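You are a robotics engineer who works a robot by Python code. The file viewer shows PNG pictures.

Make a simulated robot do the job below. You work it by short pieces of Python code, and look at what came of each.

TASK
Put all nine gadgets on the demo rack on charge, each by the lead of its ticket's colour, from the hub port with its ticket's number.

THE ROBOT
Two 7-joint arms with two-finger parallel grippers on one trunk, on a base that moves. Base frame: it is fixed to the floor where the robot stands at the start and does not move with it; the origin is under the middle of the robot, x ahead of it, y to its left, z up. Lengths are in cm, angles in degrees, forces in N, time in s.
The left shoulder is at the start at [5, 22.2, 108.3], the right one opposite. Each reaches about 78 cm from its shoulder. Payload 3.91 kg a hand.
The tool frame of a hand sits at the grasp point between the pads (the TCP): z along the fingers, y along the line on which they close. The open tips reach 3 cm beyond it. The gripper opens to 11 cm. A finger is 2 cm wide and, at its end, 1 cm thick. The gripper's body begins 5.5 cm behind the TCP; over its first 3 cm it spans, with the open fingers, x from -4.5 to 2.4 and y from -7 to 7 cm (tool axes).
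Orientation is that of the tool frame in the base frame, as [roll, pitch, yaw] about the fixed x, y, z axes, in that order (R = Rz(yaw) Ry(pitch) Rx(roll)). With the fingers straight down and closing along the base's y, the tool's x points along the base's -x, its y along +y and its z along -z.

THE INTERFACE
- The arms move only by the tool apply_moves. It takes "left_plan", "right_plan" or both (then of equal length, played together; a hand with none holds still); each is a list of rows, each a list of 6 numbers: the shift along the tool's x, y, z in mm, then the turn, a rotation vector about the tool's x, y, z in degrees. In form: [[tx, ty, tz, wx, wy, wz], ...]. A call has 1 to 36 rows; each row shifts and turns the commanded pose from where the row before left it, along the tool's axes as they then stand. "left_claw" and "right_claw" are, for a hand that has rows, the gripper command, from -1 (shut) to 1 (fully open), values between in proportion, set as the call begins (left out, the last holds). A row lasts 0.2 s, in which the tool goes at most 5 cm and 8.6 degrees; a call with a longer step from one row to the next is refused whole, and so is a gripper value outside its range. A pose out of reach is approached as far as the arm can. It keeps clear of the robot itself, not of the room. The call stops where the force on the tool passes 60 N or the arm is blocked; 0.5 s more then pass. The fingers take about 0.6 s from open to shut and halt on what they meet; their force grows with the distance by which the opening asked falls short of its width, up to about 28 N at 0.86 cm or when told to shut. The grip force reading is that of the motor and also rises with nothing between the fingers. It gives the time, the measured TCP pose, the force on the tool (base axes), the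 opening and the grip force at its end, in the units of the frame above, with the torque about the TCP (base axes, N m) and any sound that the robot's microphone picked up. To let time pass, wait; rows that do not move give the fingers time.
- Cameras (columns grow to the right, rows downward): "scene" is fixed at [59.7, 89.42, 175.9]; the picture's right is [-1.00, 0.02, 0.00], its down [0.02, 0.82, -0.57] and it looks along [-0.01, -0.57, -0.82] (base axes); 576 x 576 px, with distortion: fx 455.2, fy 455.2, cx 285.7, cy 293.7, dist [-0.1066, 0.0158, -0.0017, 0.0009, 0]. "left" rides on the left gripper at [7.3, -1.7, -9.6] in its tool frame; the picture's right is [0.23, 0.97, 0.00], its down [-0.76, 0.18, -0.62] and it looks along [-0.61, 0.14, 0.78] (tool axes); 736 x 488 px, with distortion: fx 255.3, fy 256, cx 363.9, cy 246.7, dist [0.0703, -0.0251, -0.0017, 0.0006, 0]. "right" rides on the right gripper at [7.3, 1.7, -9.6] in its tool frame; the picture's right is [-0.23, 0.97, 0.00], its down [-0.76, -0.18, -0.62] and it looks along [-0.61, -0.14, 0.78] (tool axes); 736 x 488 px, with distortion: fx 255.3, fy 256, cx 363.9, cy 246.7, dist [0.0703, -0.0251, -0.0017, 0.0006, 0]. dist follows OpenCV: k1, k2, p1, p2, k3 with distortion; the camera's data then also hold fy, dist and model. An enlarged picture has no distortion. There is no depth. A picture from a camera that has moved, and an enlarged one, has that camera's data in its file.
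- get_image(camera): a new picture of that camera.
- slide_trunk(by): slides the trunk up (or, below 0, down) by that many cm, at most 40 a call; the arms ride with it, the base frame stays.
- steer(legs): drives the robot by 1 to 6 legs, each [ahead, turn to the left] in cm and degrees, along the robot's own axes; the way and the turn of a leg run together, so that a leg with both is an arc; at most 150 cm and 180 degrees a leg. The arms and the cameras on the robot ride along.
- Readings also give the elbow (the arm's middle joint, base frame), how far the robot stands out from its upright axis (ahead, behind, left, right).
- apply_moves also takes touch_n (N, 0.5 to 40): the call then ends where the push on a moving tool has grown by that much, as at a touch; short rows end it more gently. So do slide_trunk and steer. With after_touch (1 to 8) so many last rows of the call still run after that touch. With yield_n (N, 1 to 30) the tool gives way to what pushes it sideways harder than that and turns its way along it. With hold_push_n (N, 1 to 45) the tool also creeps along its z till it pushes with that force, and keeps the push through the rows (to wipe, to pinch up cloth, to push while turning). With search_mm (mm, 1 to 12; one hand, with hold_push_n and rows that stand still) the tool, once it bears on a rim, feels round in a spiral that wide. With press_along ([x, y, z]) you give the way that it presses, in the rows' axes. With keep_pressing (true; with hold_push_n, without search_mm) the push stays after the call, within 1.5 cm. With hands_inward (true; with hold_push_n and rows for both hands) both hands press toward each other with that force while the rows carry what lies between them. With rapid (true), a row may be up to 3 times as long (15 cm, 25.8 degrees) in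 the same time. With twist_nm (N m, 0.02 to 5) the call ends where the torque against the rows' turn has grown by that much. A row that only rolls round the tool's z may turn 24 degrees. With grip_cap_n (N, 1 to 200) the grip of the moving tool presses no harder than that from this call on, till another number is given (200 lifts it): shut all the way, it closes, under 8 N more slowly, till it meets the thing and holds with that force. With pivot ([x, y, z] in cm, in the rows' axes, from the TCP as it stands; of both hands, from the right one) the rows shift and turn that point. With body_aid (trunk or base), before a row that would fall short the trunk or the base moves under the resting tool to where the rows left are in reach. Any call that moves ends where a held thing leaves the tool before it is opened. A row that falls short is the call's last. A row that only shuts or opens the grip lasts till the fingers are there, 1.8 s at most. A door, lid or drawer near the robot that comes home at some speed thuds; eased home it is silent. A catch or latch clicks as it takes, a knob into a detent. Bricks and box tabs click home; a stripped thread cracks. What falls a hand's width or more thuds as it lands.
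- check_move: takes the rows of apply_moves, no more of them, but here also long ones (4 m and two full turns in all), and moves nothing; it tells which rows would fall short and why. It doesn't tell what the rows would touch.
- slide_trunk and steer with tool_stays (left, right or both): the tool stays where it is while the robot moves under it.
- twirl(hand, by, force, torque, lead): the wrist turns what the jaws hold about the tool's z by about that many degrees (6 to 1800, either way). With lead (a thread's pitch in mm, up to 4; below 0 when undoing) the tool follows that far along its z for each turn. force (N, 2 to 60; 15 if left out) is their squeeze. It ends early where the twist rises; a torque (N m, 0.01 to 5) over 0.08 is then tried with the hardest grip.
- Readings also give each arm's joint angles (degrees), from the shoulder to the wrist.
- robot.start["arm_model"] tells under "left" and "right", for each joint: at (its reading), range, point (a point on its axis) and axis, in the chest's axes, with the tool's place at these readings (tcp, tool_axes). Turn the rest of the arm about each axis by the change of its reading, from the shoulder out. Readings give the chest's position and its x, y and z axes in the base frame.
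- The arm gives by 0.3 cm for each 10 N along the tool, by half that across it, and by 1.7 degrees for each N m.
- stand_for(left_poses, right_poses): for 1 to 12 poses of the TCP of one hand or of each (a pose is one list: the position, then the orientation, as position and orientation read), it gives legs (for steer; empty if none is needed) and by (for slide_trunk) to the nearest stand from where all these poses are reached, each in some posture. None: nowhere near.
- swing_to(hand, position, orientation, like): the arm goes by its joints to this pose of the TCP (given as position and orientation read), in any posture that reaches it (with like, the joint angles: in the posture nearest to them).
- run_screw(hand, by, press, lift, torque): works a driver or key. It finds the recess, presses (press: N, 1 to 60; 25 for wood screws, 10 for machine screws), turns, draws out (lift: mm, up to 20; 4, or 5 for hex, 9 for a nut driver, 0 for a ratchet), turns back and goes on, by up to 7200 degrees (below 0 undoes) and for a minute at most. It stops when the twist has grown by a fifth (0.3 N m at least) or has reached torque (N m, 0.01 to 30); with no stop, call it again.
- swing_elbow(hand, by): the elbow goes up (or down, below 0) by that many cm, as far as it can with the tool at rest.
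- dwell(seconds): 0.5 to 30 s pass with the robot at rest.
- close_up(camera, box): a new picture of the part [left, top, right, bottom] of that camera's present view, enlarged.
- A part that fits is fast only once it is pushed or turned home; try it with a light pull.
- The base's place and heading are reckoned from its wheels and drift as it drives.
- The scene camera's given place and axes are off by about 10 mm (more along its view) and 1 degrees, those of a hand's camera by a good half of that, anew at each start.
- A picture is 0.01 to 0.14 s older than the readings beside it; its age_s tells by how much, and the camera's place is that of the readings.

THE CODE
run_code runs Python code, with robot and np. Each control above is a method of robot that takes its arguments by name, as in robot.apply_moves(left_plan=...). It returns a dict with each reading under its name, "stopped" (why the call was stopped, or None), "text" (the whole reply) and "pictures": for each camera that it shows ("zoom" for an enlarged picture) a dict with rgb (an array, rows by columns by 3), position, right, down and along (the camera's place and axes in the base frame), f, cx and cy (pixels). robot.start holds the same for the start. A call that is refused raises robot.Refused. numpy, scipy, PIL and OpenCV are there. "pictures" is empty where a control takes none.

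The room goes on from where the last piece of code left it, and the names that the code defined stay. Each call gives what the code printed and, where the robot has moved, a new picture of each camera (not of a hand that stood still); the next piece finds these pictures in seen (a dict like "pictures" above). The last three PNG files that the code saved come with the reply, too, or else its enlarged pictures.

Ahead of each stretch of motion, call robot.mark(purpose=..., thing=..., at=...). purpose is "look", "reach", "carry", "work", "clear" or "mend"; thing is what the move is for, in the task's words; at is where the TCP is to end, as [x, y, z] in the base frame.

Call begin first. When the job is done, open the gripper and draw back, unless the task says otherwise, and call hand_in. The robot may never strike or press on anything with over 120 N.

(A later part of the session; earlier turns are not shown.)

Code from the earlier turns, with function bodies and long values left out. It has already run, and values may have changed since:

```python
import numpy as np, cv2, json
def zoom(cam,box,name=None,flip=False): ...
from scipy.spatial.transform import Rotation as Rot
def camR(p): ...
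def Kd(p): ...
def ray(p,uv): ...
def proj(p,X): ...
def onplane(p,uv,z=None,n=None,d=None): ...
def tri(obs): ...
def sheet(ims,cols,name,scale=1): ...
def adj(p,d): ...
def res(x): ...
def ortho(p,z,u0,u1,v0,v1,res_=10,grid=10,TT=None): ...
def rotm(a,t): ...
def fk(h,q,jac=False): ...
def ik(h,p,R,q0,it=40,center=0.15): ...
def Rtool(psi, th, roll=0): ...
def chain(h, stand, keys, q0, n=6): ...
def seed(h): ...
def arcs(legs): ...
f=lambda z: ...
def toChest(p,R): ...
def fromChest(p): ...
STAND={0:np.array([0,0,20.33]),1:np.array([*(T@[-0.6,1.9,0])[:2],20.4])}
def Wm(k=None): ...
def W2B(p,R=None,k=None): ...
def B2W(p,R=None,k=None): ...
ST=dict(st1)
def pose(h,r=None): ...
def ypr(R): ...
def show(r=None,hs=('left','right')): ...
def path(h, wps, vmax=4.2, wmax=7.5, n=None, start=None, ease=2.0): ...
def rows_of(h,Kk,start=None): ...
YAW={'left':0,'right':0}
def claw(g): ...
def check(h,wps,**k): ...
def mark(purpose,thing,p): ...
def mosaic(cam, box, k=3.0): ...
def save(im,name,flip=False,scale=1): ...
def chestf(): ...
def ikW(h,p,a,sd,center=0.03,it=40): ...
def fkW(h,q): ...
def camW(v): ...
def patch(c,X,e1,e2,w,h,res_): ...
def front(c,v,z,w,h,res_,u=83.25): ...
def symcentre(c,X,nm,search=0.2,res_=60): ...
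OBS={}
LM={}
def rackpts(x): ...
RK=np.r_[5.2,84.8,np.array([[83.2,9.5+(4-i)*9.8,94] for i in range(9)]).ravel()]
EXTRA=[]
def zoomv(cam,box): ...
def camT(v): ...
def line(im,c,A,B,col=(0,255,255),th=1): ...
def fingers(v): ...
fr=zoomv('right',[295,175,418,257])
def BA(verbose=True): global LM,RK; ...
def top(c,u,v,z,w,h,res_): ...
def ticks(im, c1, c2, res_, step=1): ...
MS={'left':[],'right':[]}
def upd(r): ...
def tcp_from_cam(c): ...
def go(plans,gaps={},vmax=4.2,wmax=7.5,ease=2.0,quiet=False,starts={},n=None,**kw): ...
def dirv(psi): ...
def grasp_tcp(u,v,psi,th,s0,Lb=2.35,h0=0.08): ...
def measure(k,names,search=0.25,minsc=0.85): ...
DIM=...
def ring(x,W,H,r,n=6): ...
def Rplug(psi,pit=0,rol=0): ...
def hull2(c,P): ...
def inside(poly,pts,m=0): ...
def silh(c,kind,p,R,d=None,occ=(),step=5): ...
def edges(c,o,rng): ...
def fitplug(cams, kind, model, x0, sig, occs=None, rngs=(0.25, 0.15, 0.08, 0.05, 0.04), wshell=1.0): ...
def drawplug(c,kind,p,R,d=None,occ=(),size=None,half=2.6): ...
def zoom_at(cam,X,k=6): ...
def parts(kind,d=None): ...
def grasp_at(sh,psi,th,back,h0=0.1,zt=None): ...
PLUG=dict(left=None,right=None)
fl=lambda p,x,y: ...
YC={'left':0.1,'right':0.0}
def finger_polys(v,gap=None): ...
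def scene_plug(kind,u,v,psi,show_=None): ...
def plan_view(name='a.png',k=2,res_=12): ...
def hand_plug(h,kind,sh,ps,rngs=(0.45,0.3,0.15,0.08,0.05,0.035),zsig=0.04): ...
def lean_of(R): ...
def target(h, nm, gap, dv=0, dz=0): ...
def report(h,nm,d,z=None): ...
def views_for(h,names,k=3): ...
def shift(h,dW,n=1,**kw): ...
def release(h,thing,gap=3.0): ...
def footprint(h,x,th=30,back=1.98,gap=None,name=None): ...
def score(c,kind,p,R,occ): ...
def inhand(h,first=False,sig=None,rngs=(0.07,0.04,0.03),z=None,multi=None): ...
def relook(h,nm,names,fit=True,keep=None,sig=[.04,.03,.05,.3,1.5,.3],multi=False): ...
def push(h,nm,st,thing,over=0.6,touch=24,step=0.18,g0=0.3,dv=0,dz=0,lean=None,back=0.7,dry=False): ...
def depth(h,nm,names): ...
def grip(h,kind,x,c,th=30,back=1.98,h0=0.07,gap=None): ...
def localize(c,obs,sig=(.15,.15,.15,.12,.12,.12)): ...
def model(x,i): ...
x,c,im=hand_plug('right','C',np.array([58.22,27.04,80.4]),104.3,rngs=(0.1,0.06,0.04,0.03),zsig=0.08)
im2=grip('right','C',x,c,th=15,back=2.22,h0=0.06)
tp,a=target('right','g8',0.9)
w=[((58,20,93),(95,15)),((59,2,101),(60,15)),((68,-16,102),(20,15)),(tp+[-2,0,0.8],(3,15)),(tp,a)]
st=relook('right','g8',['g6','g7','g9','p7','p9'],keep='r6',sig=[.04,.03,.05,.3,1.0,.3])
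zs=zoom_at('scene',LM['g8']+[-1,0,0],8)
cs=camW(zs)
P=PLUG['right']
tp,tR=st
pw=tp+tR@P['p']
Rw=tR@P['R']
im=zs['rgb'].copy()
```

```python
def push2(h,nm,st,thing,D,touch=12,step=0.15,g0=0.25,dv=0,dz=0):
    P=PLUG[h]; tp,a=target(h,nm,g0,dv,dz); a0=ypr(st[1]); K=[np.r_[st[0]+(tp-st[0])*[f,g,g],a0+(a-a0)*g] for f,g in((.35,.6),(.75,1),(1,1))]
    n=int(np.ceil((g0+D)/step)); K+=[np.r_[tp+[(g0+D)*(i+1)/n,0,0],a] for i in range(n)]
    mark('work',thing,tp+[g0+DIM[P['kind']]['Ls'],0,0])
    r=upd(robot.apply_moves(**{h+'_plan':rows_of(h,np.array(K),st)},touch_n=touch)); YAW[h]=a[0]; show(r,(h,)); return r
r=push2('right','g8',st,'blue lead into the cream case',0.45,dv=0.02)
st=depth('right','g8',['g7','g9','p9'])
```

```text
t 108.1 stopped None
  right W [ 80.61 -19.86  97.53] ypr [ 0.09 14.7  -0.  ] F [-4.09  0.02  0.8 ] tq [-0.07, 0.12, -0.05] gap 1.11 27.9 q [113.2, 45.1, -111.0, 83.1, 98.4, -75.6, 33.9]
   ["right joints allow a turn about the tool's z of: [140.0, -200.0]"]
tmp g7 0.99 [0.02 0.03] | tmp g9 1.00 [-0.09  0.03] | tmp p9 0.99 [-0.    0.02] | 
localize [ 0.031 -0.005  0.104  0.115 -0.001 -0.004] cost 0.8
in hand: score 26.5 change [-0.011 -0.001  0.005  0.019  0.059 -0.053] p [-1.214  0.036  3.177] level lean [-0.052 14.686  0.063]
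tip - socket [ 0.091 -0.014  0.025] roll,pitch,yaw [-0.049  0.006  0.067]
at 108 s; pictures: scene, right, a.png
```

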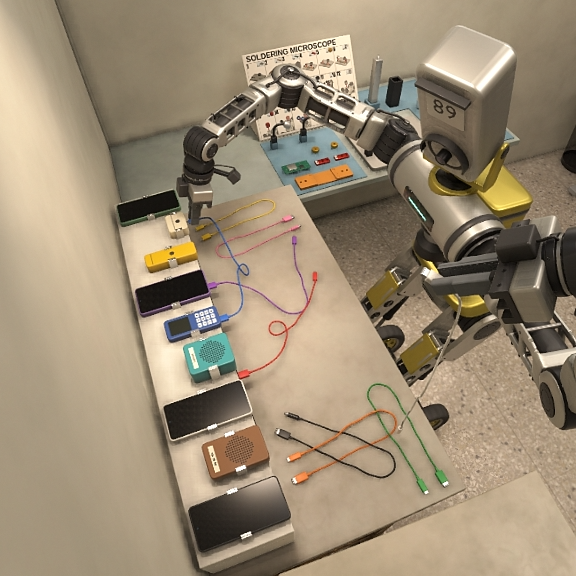

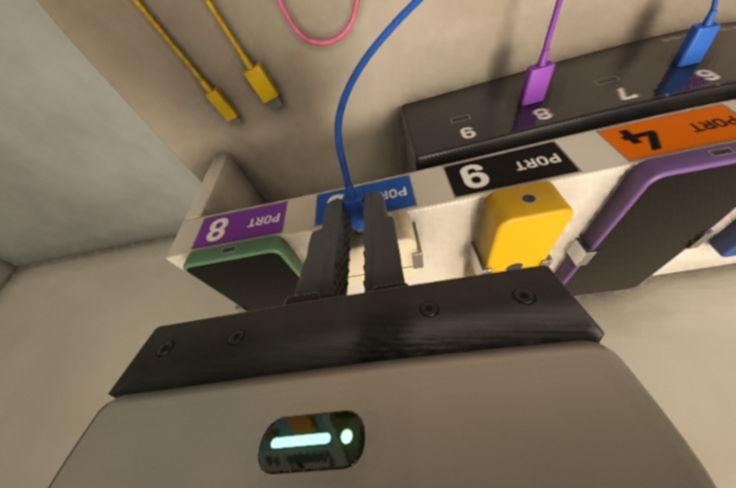

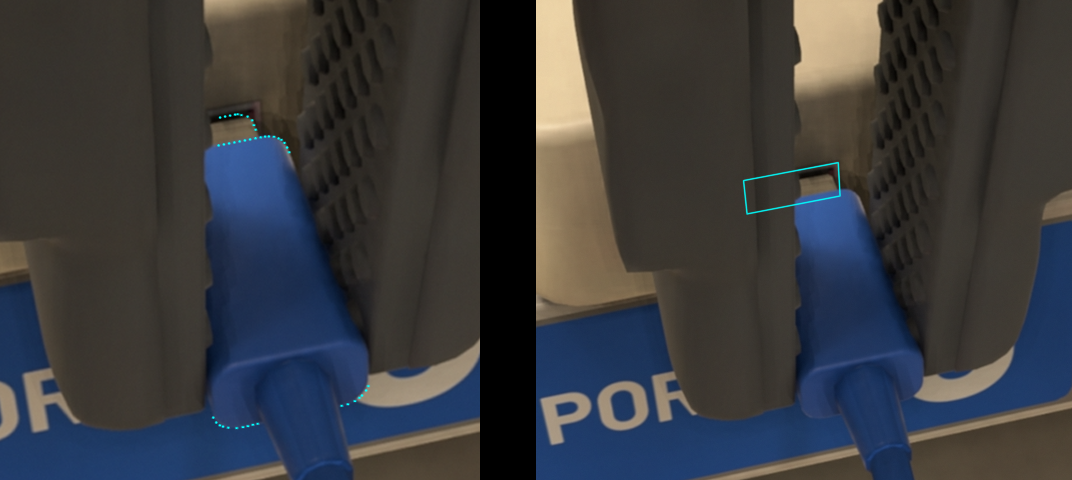

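```python
r=shift('right',[0.5,0.01,0.0],4,touch_n=11)
st=depth('right','g8',['g7','g9','p9'])
```

```text
t 109.2 stopped None
  right W [ 80.84 -19.94  97.6 ] ypr [ 0.06 14.3  -0.1 ] F [-10.44   0.84   0.9 ] tq [-0.09, 0.27, -0.03] gap 1.11 27.8 q [112.7, 44.3, -110.8, 81.5, 98.9, -76.2, 33.0]
   ["right joints allow a turn about the tool's z of: [140.0, -200.0]"]
tmp g7 0.99 [0.02 0.08] | tmp g9 0.99 [0.07 0.12] | tmp p9 0.99 [0.01 0.14] | 
localize [-0.026 -0.036  0.035  0.12  -0.054  0.035] cost 1.0
in hand: score 23.4 change [ 0.014  0.001 -0.006 -0.073  0.107 -0.092] p [-1.225  0.037  3.186] level lean [ 0.021 14.579  0.155]
tip - socket [ 0.357 -0.018  0.021] roll,pitch,yaw [-0.175 -0.432  0.043]
at 109 s; pictures: scene, a.png
```

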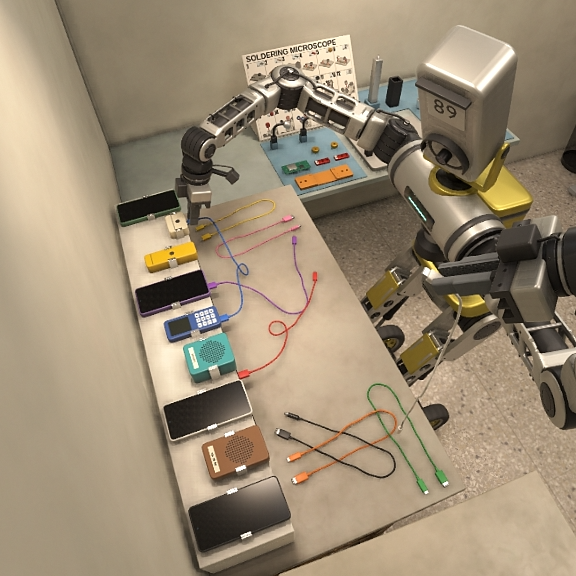

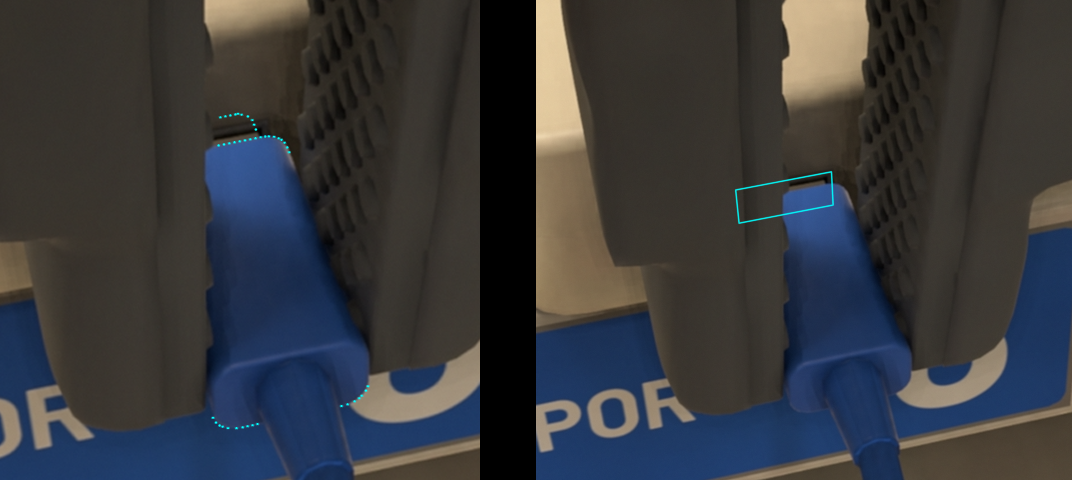

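```python
def finish(h,d=0.5,back=0.8,touch=12):
    R=pose(h)[1]; f=lambda x:[float(a) for a in R.T@[x*10,0,0]]+[0,0,0]
    r=upd(robot.apply_moves(**{h+'_plan':[f(d/4)]*4+[f(0)]+[f(-back/2)]*2},touch_n=touch,after_touch=2)); show(r,(h,)); return r
r=finish('right',0.55,0.8)
st=depth('right','g8',['g7','g9','p9'])
z=zoom('scene',[150,190,230,270],'b.png')
```

```text
t 111.0 stopped None
  right W [ 81.23 -19.88  97.45] ypr [ 0.09 15.3   0.  ] F [ 4.53  0.02 -0.3 ] tq [0.05, -0.08, 0.01] gap 1.11 28.0 q [113.9, 44.5, -112.5, 82.4, 99.0, -74.4, 33.4]
   ["right joints allow a turn about the tool's z of: [140.0, -200.0]", 'heard: snap']
tmp g7 0.99 [ 0.06 -0.01] | tmp g9 0.99 [0.05 0.01] | tmp p9 0.99 [0.03 0.06] | 
localize [-0.037  0.072  0.021  0.23  -0.038 -0.005] cost 2.3
in hand: score 22.5 change [ 0.01  -0.    -0.005  0.019  0.28  -0.011] p [-1.234  0.037  3.193] level lean [ 0.001 14.299  0.166]
tip - socket [ 0.691 -0.012  0.028] roll,pitch,yaw [-0.136  0.87   0.101]
at 111 s; pictures: scene, a.png, b.png
```

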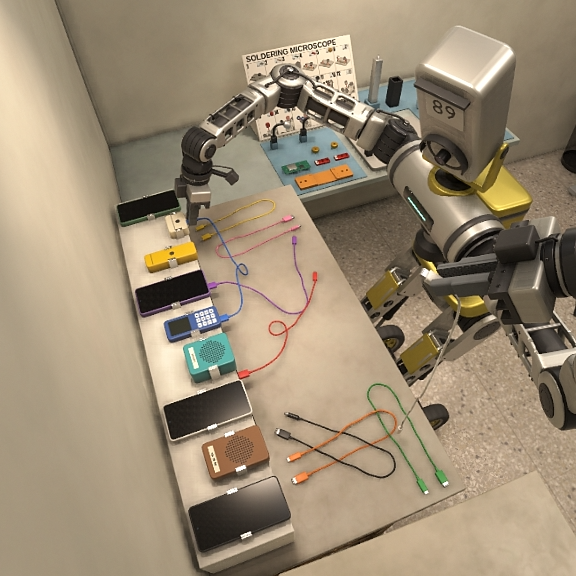

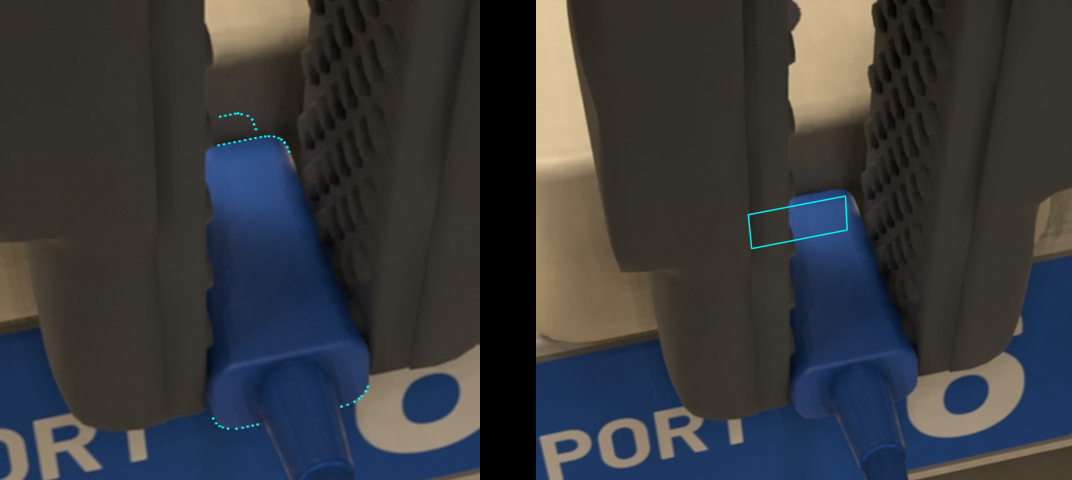

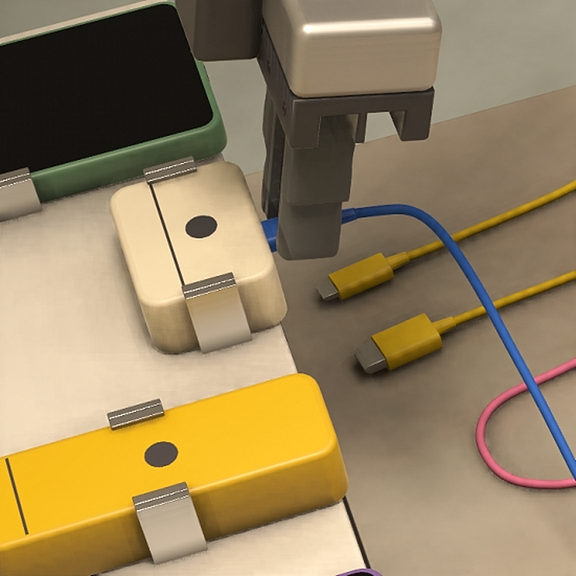

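```python
BA(False)
im=inhand('left',rngs=(0.08,0.04,0.03),sig=[.04,.03,.05,.3,1.5,.3]); save(im,'a.png')
print('chest W',B2W(ST['chest position']),STAND[1])
tp,a=target('left','p1',1.1); print(tp,a)
wl1=[((57,22,134.5),(-62,42)),((56.5,3,132),(-70,35))]
wl2=[((56.5,8,125),(-68,33)),((57,19,114),(-55,32)),((65,27,103),(-28,32)),(tp+[-4,-0.5,6],(-5,32.5)),(tp,a)]
check('left',wl1+wl2)
```

```text
in hand: score 20.4 change [ 0.002  0.016 -0.008  0.019 -2.777 -0.098] p [-0.88   0.101  3.611] level lean [-0.026 35.283 -0.847]
chest W [ 26.19   8.82 108.33] [ 0.14 -0.06 21.73]
[78.46 30.26 87.52] [-0.03 35.28 -0.85]
left 27 rows: every row is in reach
at 111 s; pictures: scene, a.png
```

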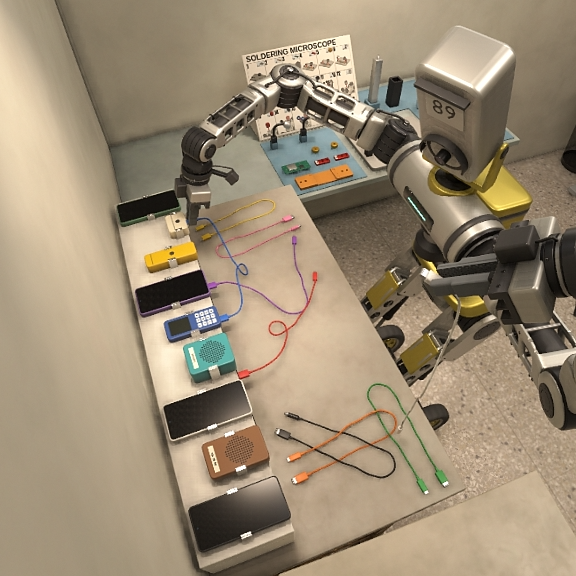

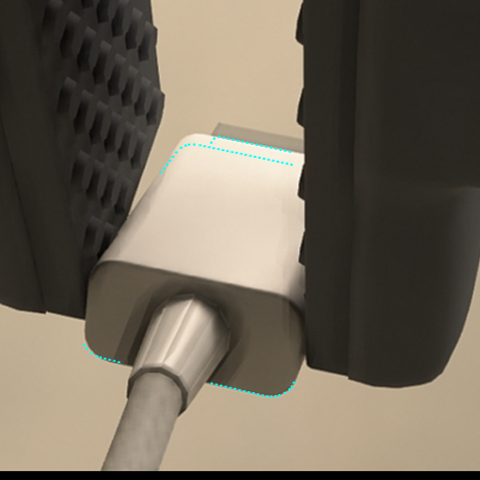

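```python
def silh(c,kind,p,R,d=None,occ=(),step=5):
    B,S,Rl=[q@R.T+p for q in parts(kind,d)]; hb,ib=hull2(c,B); hs,is_=hull2(c,S); hr,_=hull2(c,Rl)
    rel=(c['position']-p)@R; behind=rel[0]<0; out=[]
    segs=[(pi,ii[k],ii[(k+1)%len(h)],h[k],h[(k+1)%len(h)]) for pi,(h,ii) in enumerate([(hb,ib),(hs,is_)]) for k in range(len(h))]
    if kind!='B' and rel[0]<-5 and rel[2]>1 and c['cam']!='scene':
        a,b=proj(c,B[[29,30]]); segs.append((0,29,30,a,b))
    for k,(pi,i0,i1,a,b) in enumerate(segs):
        L=np.linalg.norm(b-a)
        if L<1e-6: continue
        n=int(L/step+((k*0.618)%1)); nr=np.array([b[1]-a[1],a[0]-b[0]])/L
        for t in (np.arange(n)+.5)/max(n,1): out.append((pi,i0,i1,t,*(a+(b-a)*t),*nr))
    o=np.array(out); pts=o[:,4:6]; ok=~inside(hr,pts,2)
    ok&=np.where(o[:,0]==1,~inside(hb,pts,3),True if behind else ~inside(hs,pts,3))
    for pl in occ: ok&=~inside(pl,pts,4)
    H_,W_=c['rgb'].shape[:2]; ok&=(pts[:,0]>3)&(pts[:,0]<W_-4)&(pts[:,1]>3)&(pts[:,1]<H_-4)
    return o[ok]
P=PLUG['left']; P.update(p=np.array([-0.88,0.09,3.6]),R=Rtool(0,32.5).T)
im=inhand('left',z=P['ref'],multi=True,sig=[.04,.03,.08,.3,2,.4]); save(im,'a.png')
```

```text
in hand: score 26.5 change [-0.023 -0.016  0.122 -0.024 -0.141 -0.042] p [-0.926  0.074  3.485] level lean [ 0.024 32.641  0.042]
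at 111 s; pictures: a.png
```

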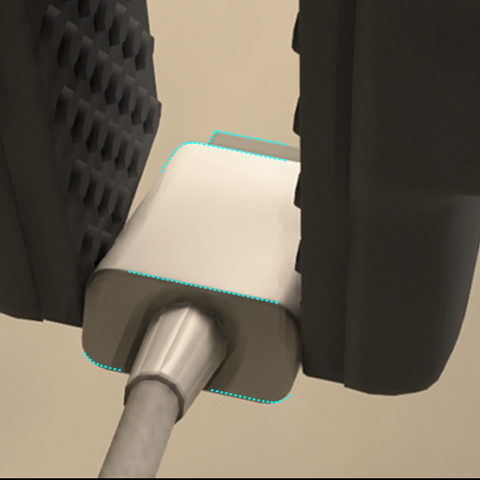

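```python
BA()
def fing(z,uvs):
    for uv in uvs:
        v=ray(camT(z),uv); o=camT(z)['position']; print(z['cam'],z['gap'],o+v*(.95-o[0])/v[0])
fing(fr,[(190,160),(514,91)])
zf=zoomv('left',[315,170,438,252]); save(zf['rgb'],'a.png')
for h in MS: print(h,len(MS[h]))
```

```text
cost 34.6 L [-0.509  0.042  0.256 -0.242  0.29  -0.098] +- [0.068 0.101 0.076 0.078 0.072 0.069]
R [ 0.388  0.287 -0.869 -0.064  0.051  0.08 ] +- [0.08  0.097 0.071 0.079 0.057 0.049]
stands {1: array([ 0.138, -0.056, 21.726])}
sp,z [ 5.206 85.082] [0.004 0.102]
[[ 83.241  83.244  83.246  83.239  83.247  83.25   83.248  83.25   83.249]
 [ 48.748  38.941  29.129  19.319   9.51   -0.304 -10.111 -19.925 -29.744]
 [ 94.302  94.891  94.     95.696  94.398  94.297  94.897  94.892  94.289]]
r1 rms mm 0.03 raw 0.45 [ 0.011 -0.062  0.002 -0.03  -0.02  -0.064]
r2 rms mm 0.04 raw 1.27 [-0.004  0.045 -0.009 -0.016  0.037  0.167]
l1 rms mm 0.04 raw 0.65 [-0.053  0.025  0.004 -0.006 -0.003 -0.013]
l2 rms mm 0.02 raw 0.88 [ 0.056 -0.008 -0.027  0.007  0.03   0.038]
l3 rms mm 0.01 raw 0.37 [-0.006 -0.015  0.025 -0.01  -0.015 -0.029]
r3 rms mm 0.03 raw 0.34 [-0.017  0.007  0.017  0.008  0.036 -0.077]
r4 rms mm 0.02 raw 0.10 [-0.006 -0.009 -0.005  0.015  0.008 -0.036]
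r5 rms mm 0.02 raw 2.11 [ 0.152  0.041 -0.072  0.004 -0.001  0.09 ]
r6 rms mm 0.03 raw 1.35 [-0.068 -0.022  0.051  0.016 -0.06  -0.027]
right 3.04 [ 0.95 -1.55  2.72]
right 3.04 [0.95 1.64 2.73]
left 3
right 3
at 111 s; pictures: a.png
```

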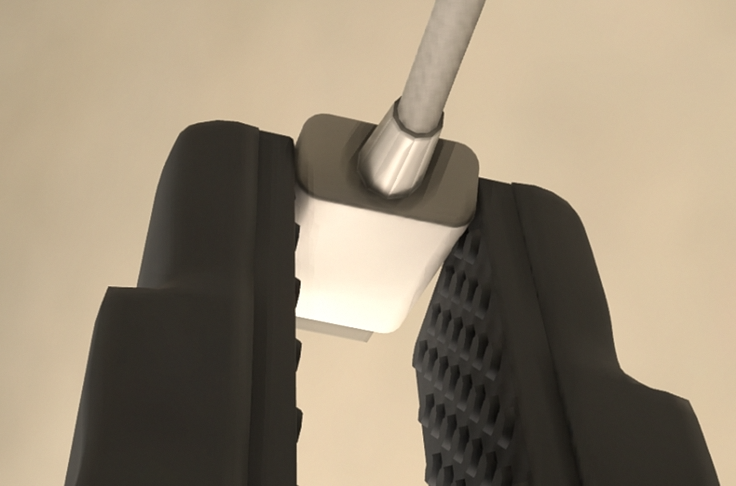

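```python
fr_={a:b for a,b in fr.items() if a!='rgb'}; zf_={a:b for a,b in zf.items() if a!='rgb'}
def fcons():
    r=[]
    for z_,uvs in ((fr_,[(155,164),(547,82)]),(zf_,[(258,130),(513,183)])):
        c=camT(z_); v=ray(c,np.array(uvs,float)); o=c['position']; X=o+v*((.95-o[0])/v[:,0])[:,None]
        r+=[(X[:,2].mean()-2.89)/0.01,X[:,1].mean()/0.02]
    return np.array(r)
EXTRA[:]=[fcons]; PV=np.array([.06,.06,.06,.08,.08,.08]); BA(); print(fcons())
YC.update(left=0,right=0); ZT=RK[1]-4.92
LM['g3']=np.array([LM['g3'][0],LM['g3'][1],(LM['g1'][2]+LM['g6'][2])/2])
P=PLUG['left']; P.update(p=np.array([-0.88,0.0,3.6]),R=Rtool(0,32.5).T)
im=inhand('left',z=P['ref'],multi=True,sig=[.05,.04,.08,.3,2,.4],rngs=(0.1,0.06,0.04,0.03)); save(im,'a.png'); print(ZT)
```

```text
cost 31.1 L [-0.625 -0.066  0.272 -0.226  0.277 -0.09 ] +- [0.027 0.028 0.078 0.081 0.075 0.074]
R [ 0.362  0.243 -0.873 -0.061  0.053  0.084] +- [0.024 0.031 0.082 0.085 0.059 0.053]
stands {1: array([ 0.088, -0.118, 21.72 ])}
sp,z [ 5.202 85.04 ] [0.005 0.057]
[[ 83.243  83.244  83.247  83.241  83.248  83.252  83.25   83.25   83.248]
 [ 48.717  38.917  29.113  19.311   9.51   -0.297 -10.097 -19.902 -29.71 ]
 [ 94.252  94.842  94.     95.645  94.349  94.247  94.847  94.843  94.24 ]]
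r1 rms mm 0.03 raw 0.82 [-0.009 -0.098  0.046 -0.039 -0.032 -0.062]
r2 rms mm 0.04 raw 1.08 [-0.012  0.035 -0.02   0.003  0.03   0.162]
l1 rms mm 0.04 raw 0.75 [-0.004  0.05   0.013 -0.01   0.012 -0.015]
l2 rms mm 0.02 raw 1.38 [ 0.11   0.032 -0.025 -0.009  0.039  0.034]
l3 rms mm 0.01 raw 0.43 [ 0.039  0.035  0.033 -0.039  0.014 -0.01 ]
r3 rms mm 0.03 raw 0.38 [-0.041 -0.006 -0.007  0.011  0.028 -0.08 ]
r4 rms mm 0.02 raw 0.57 [-0.049 -0.016 -0.024  0.02  -0.002 -0.039]
r5 rms mm 0.01 raw 1.95 [ 0.121  0.035 -0.095  0.018 -0.014  0.085]
r6 rms mm 0.03 raw 1.55 [-0.086 -0.051  0.052  0.024 -0.058 -0.025]
[ 0.1  -0.44 -0.17  0.88]
in hand: score 25.5 change [-0.016 -0.059  0.025  0.008 -0.149 -0.028] p [-0.88  -0.059  3.57 ] level lean [-0.008 32.649  0.028]
80.12034000656304
at 111 s; pictures: a.png
```

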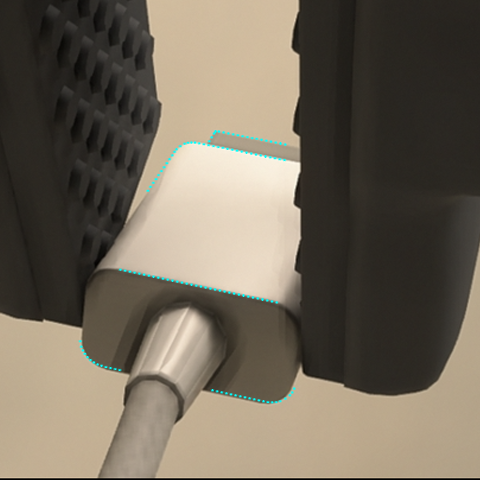

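```python
YC['left']=-0.04
release('right','blue lead',2.7)
p0=pose('right')[0]
wr=[(p0+[-0.8,0,3],(0,15)),((68,-27,105),(10,22))]
tp,a=target('left','p1',1.0)
mark('carry','white lead hub plug',tp)
r=go({'left':wl1,'right':wr},n=14,ease=6.5)
z=zoom('scene',[150,190,420,460],'a.png')
```

```text
opened 2.69 111.9 [0.4, 0.5, 0.3]
Traceback (most recent call last):
  File "code70", line 8, in <module>
    r=go({'left':wl1,'right':wr},n=14,ease=6.5)
  File "code23", line 27, in go
    r=upd(robot.apply_moves(**a,**kw))
          ~~~~~~~~~~~~~~~~~^^^^^^^^^^
Refused: row 7 steps farther than a row can; nothing moved
at 112 s; pictures: scene, right
```

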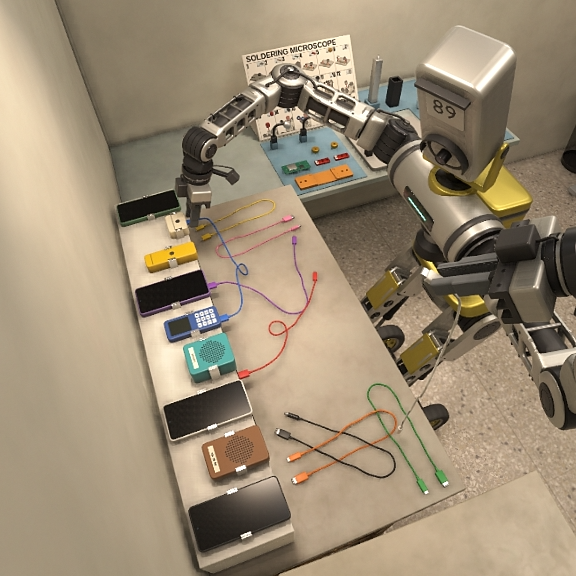

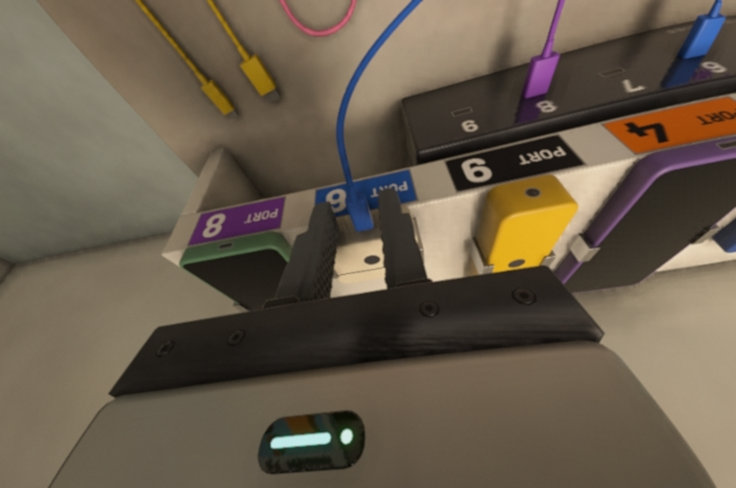

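```python
r=go({'left':wl1,'right':wr},n=16,ease=6.2)
z=zoom('scene',[150,190,420,460],'a.png')
```

```text
t 115.5 stopped None
  left W [ 56.54   3.01 132.12] ypr [-69.98  35.4   -0.08] F [-0.32  1.1   0.3 ] tq [0.0, -0.03, -0.02] gap 1.5 28.0 q [135.5, 14.6, -65.4, 78.5, 123.8, -92.3, 17.5]
  right W [ 68.09 -26.95 105.13] ypr [ 9.68 21.4   0.  ] F [-0.78 -0.87 -0.2 ] tq [-0.04, 0.01, 0.0] gap 2.69 0.0 q [130.9, 74.4, -108.3, 109.6, 98.7, -86.7, 23.4]
   ["left joints allow a turn about the tool's z of: [190.0, -20.0]", "right joints allow a turn about the tool's z of: [150.0, -190.0]"]
at 116 s; pictures: scene, right, left, a.png
```

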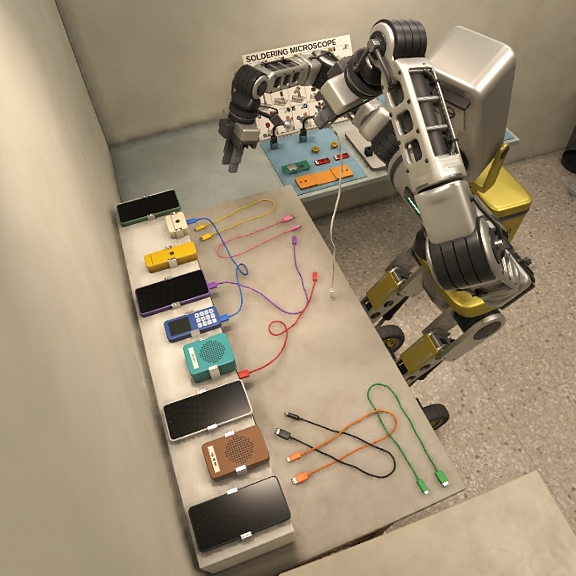

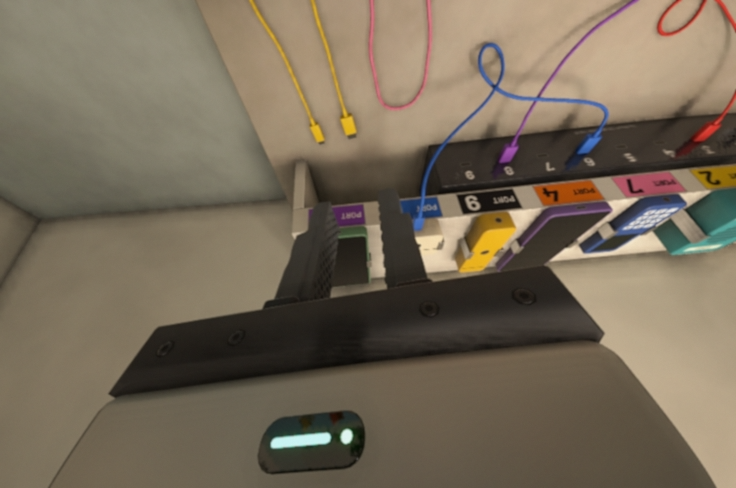

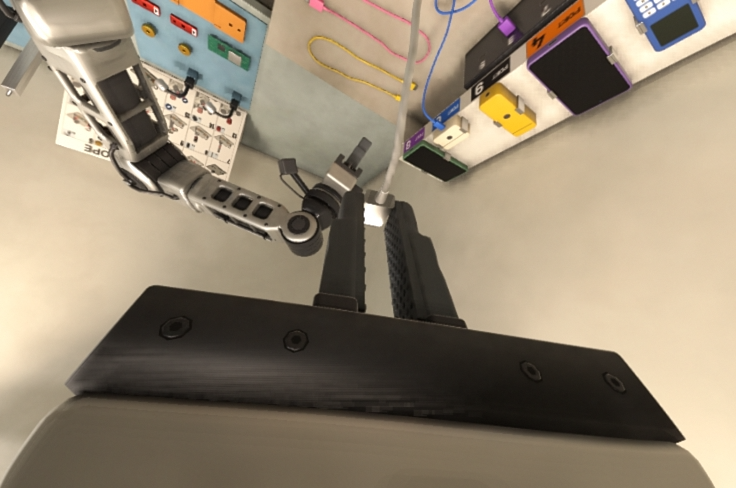

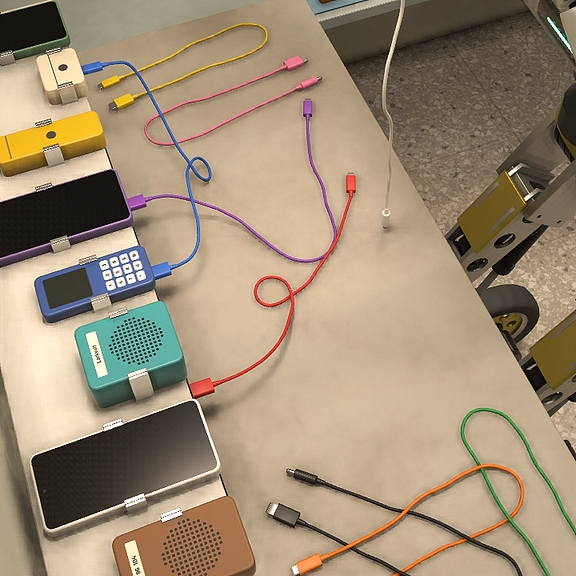

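```python
wl2=[((56.5,7,126),(-68,33)),((56.5,19,115),(-55,32)),((64,27,104),(-28,32)),(tp+[-4,-1.5,6],(-5,32.5)),(tp,a)]
r=go({'left':wl2},vmax=3.4,ease=2.5)
st=relook('left','p1',['p2','p4','p5','g1','g2','g4'],keep='l4')
z=zoom('scene',[190,250,420,480],'b.png')
```

```text
t 120.4 stopped None
  left W [78.5  30.62 87.44] ypr [-0.26 32.4   0.25] F [ 0.17  0.15 -0.5 ] tq [0.02, -0.05, 0.04] gap 1.5 28.0 q [89.9, 55.2, -97.9, 110.8, 57.5, -66.9, 65.4]
   ["left joints allow a turn about the tool's z of: [250.0, -110.0]"]
l4 p2 0.98 [-0.07 -0.03] | l4 p4 0.99 [-0.13 -0.04] | l4 p5 0.00 [0. 0.] | l4 g1 0.00 [0. 0.] | l4 g2 0.00 [0. 0.] | l4 g4 0.00 [-0.08 -0.16] | 
localize [ 0.034  0.029  0.079 -0.004  0.022 -0.032] cost 0.2
in hand: score 27.1 change [-0.001 -0.009  0.007 -0.032  0.728  0.049] p [-0.882 -0.067  3.564] level lean [ 0.024 31.921 -0.021]
tip - socket [-1.151  0.191 -0.151] roll,pitch,yaw [ 0.307  0.471 -0.304]
at 120 s; pictures: scene, left, a.png, b.png
```

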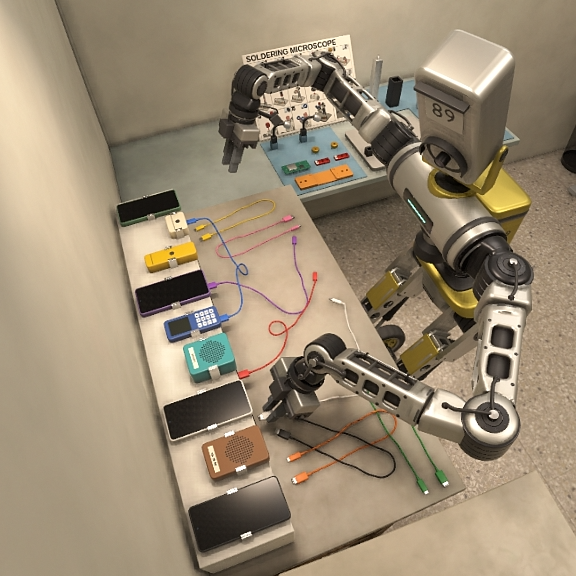

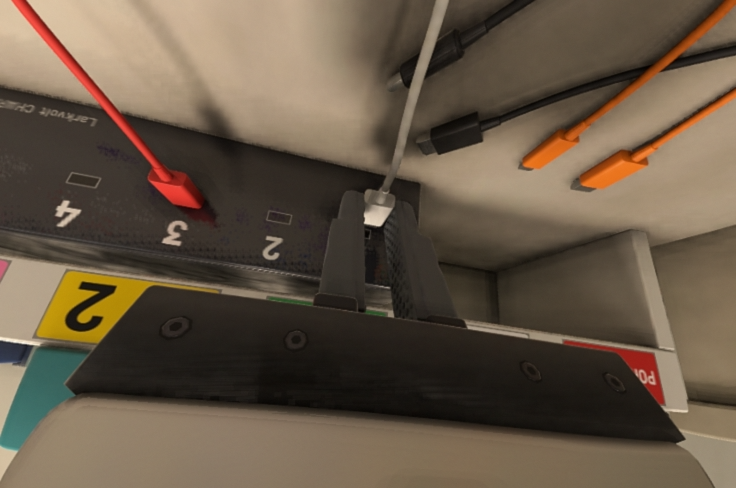

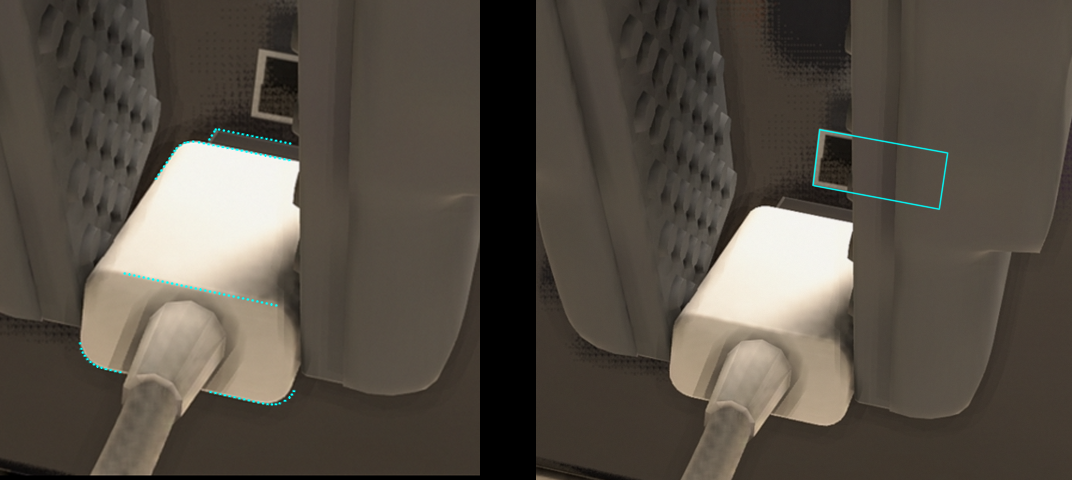

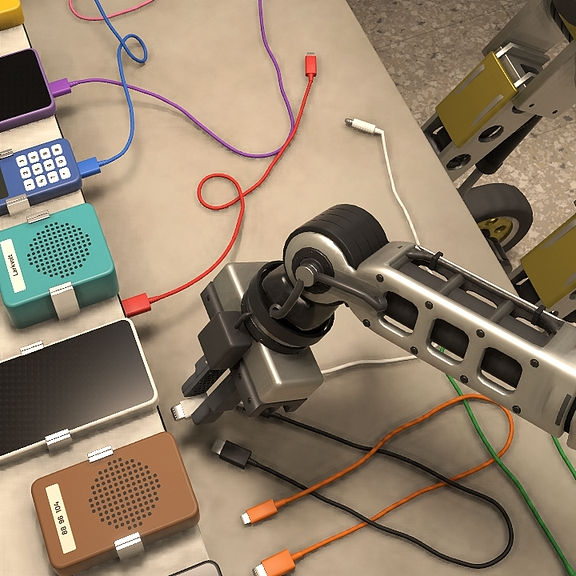

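```python
del OBS['l4']
r=push('left','p1',st,'white lead into port 1',over=0.7,back=0.72,dz=0.02,lean=32.3)
st=depth('left','p1',['p2','p4'])
```

```text
t 124.1 stopped None
  left W [80.43 30.32 87.79] ypr [ 0.13 32.    0.08] F [-4.44 -0.6  -0.7 ] tq [-0.04, 0.13, -0.06] gap 1.5 28.1 q [89.7, 52.3, -96.7, 105.5, 59.6, -66.7, 63.0]
   ["left joints allow a turn about the tool's z of: [250.0, -120.0]", 'heard: snap']
tmp p2 0.99 [-0.07 -0.05] | tmp p4 0.99 [-0.13 -0.04] | 
localize [ 0.027  0.04   0.078 -0.016  0.01   0.047] cost 0.3
in hand: score 23.9 change [-0.035  0.003 -0.03   0.083 -0.937 -0.204] p [-0.836 -0.064  3.571] level lean [-0.059 32.857  0.185]
tip - socket [ 0.78  -0.037  0.102] roll,pitch,yaw [-0.04  -0.932  0.311]
at 124 s; pictures: scene, left, a.png
```

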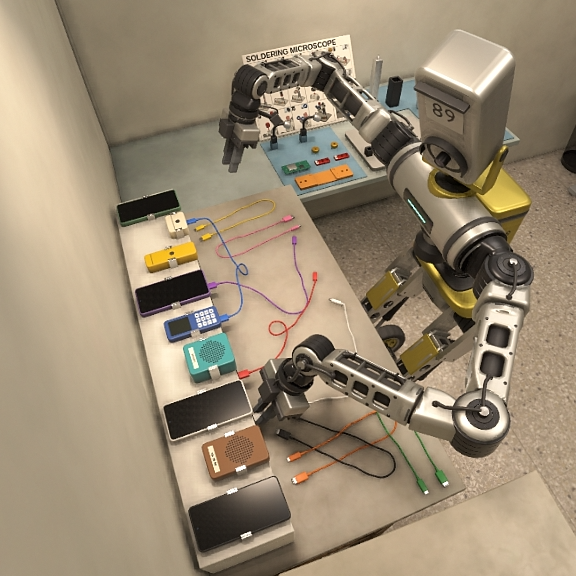

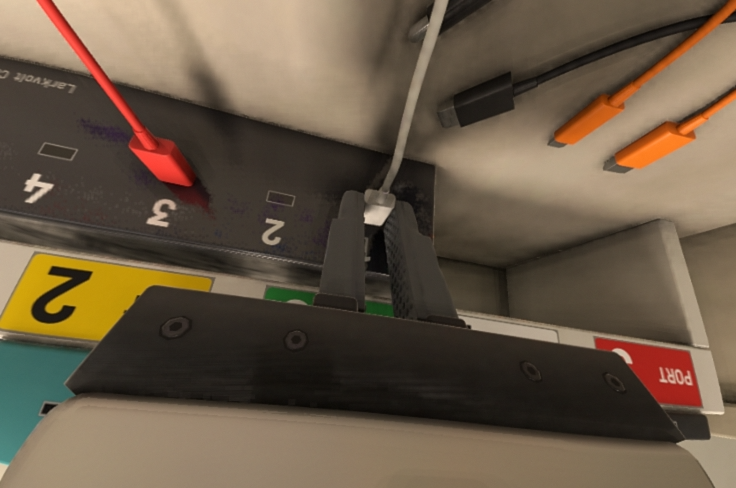

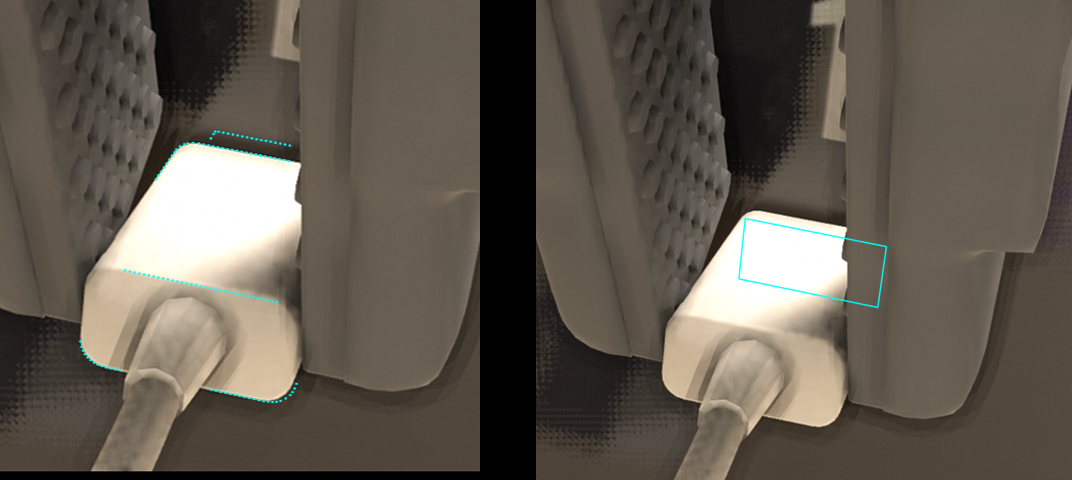

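```python
def reach(h,turn,keys,q0=None,dz=0,n=5):
    c,CRr=chestf(); Rz=Rot.from_euler('z',turn,degrees=True).as_matrix(); q=np.array(ST[h+'_joint angles'] if q0 is None else q0,float); out=[]
    p0,R0_=pose(h); prev=np.r_[p0,YAW[h],ypr(R0_)[1]]
    for p,a in keys:
        k1=np.r_[p,a[:2]]
        for t in np.linspace(0,1,n+1)[1:]:
            k=prev*(1-t)+k1*t; pb,Rb=W2B(k[:3],Rtool(*k[3:])); M=Rz@CRr
            q,err,mg,P=ik(h,M.T@(pb-c-[0,0,dz]),M.T@Rb,q,20,0.08)
        prev=k1; out.append('%.1f/%d(q2 %d,q4 %d)'%(err,mg,q[1],q[3]))
    return ' '.join(out)
for turn in (0,-6,-10,-14,-18):
    print(turn,reach('left',turn,[((72,10,97),(-20,30)),((72,-13,98),(0,30)),((81.4,-11.3,87.8),(0,30)),((82,-10.1,97.7),(0,15))]))
for turn in (0,5,10,15):
    print('R',turn,reach('right',turn,[((70,0,97),(0,30)),((81.4,25.1,87.8),(0,30)),((82,19.3,98.5),(0,15)),((72,22,83),(90,15)),((72,31,83),(90,15))]))
sh,ps,im0=scene_plug('A',78.2,33.8,-42); print(sh,ps); save(im0,'a.png')
```

```text
0 0.0/32(q2 27,q4 111) 2.9/0(q2 -23,q4 54) 8.7/0(q2 -23,q4 29) 18.0/0(q2 -23,q4 2)
-6 0.0/26(q2 35,q4 117) 0.0/5(q2 -17,q4 62) 0.0/3(q2 -19,q4 41) 8.4/0(q2 -23,q4 8)
-10 0.0/23(q2 40,q4 120) 0.0/10(q2 -12,q4 68) 0.0/11(q2 -11,q4 50) 0.0/4(q2 -18,q4 26)
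-14 0.0/19(q2 45,q4 124) 0.0/16(q2 -6,q4 73) 0.0/18(q2 -4,q4 57) 0.0/14(q2 -8,q4 39)
-18 0.0/16(q2 51,q4 127) 0.0/21(q2 -1,q4 77) 0.0/24(q2 1,q4 64) 0.0/22(q2 0,q4 49)
R 0 0.0/25(q2 31,q4 118) 3.8/0(q2 -23,q4 37) 0.0/0(q2 -22,q4 27) 0.0/15(q2 -7,q4 63) 7.4/0(q2 -23,q4 32)
R 5 0.0/21(q2 38,q4 122) 0.0/5(q2 -17,q4 48) 0.0/11(q2 -11,q4 42) 0.0/23(q2 0,q4 70) 0.0/2(q2 -20,q4 42)
R 10 0.0/16(q2 44,q4 127) 0.0/14(q2 -8,q4 57) 0.0/21(q2 -1,q4 53) 0.0/31(q2 8,q4 76) 0.0/11(q2 -11,q4 52)
R 15 0.0/12(q2 51,q4 131) 0.0/22(q2 0,q4 65) 0.0/23(q2 6,q4 62) 0.0/38(q2 15,q4 83) 0.0/19(q2 -3,q4 60)
[78.88 33.31 80.52] -45.37664847138096
at 124 s; pictures: a.png
```

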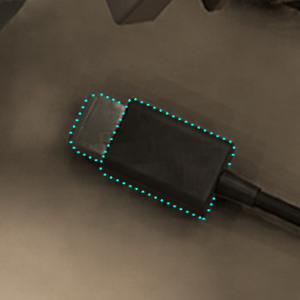

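```python
p0=pose('left')[0]; g=grasp_at(sh,ps,30,1.98); print(g)
wl=[(p0+[-1.2,0,2.8],(0,31)),((77,33,91.5),(-25,30)),(g+[-0.3,0.3,3.5],(ps,30))]
check('left',wl+[(g,(ps,30))])
release('left','white lead',2.8)
mark('reach','black lead hub plug',g)
r=go({'left':wl},vmax=2.5,wmax=8.2)
x,c,im=hand_plug('left','A',sh,ps); sheet([im,footprint('left',x)],2,'b.png')
v=plan_view()
```

```text
[77.06 35.15 83.28]
left 10 rows: every row is in reach
opened 2.79 125.1 [0.4, -0.2, -0.5]
t 127.4 stopped None
  left W [77.06 35.49 87.03] ypr [-45.37  30.4    0.26] F [-0.04  0.45  0.1 ] tq [-0.03, 0.03, -0.04] gap 2.79 0.0 q [83.6, 67.9, -91.8, 101.3, 92.1, -53.0, -12.2]
   ["left joints allow a turn about the tool's z of: [160.0, -180.0]"]
plug [ 78.879  33.4    80.522 -45.711  -0.036   0.163]
at 127 s; pictures: scene, left, b.png, a.png
```

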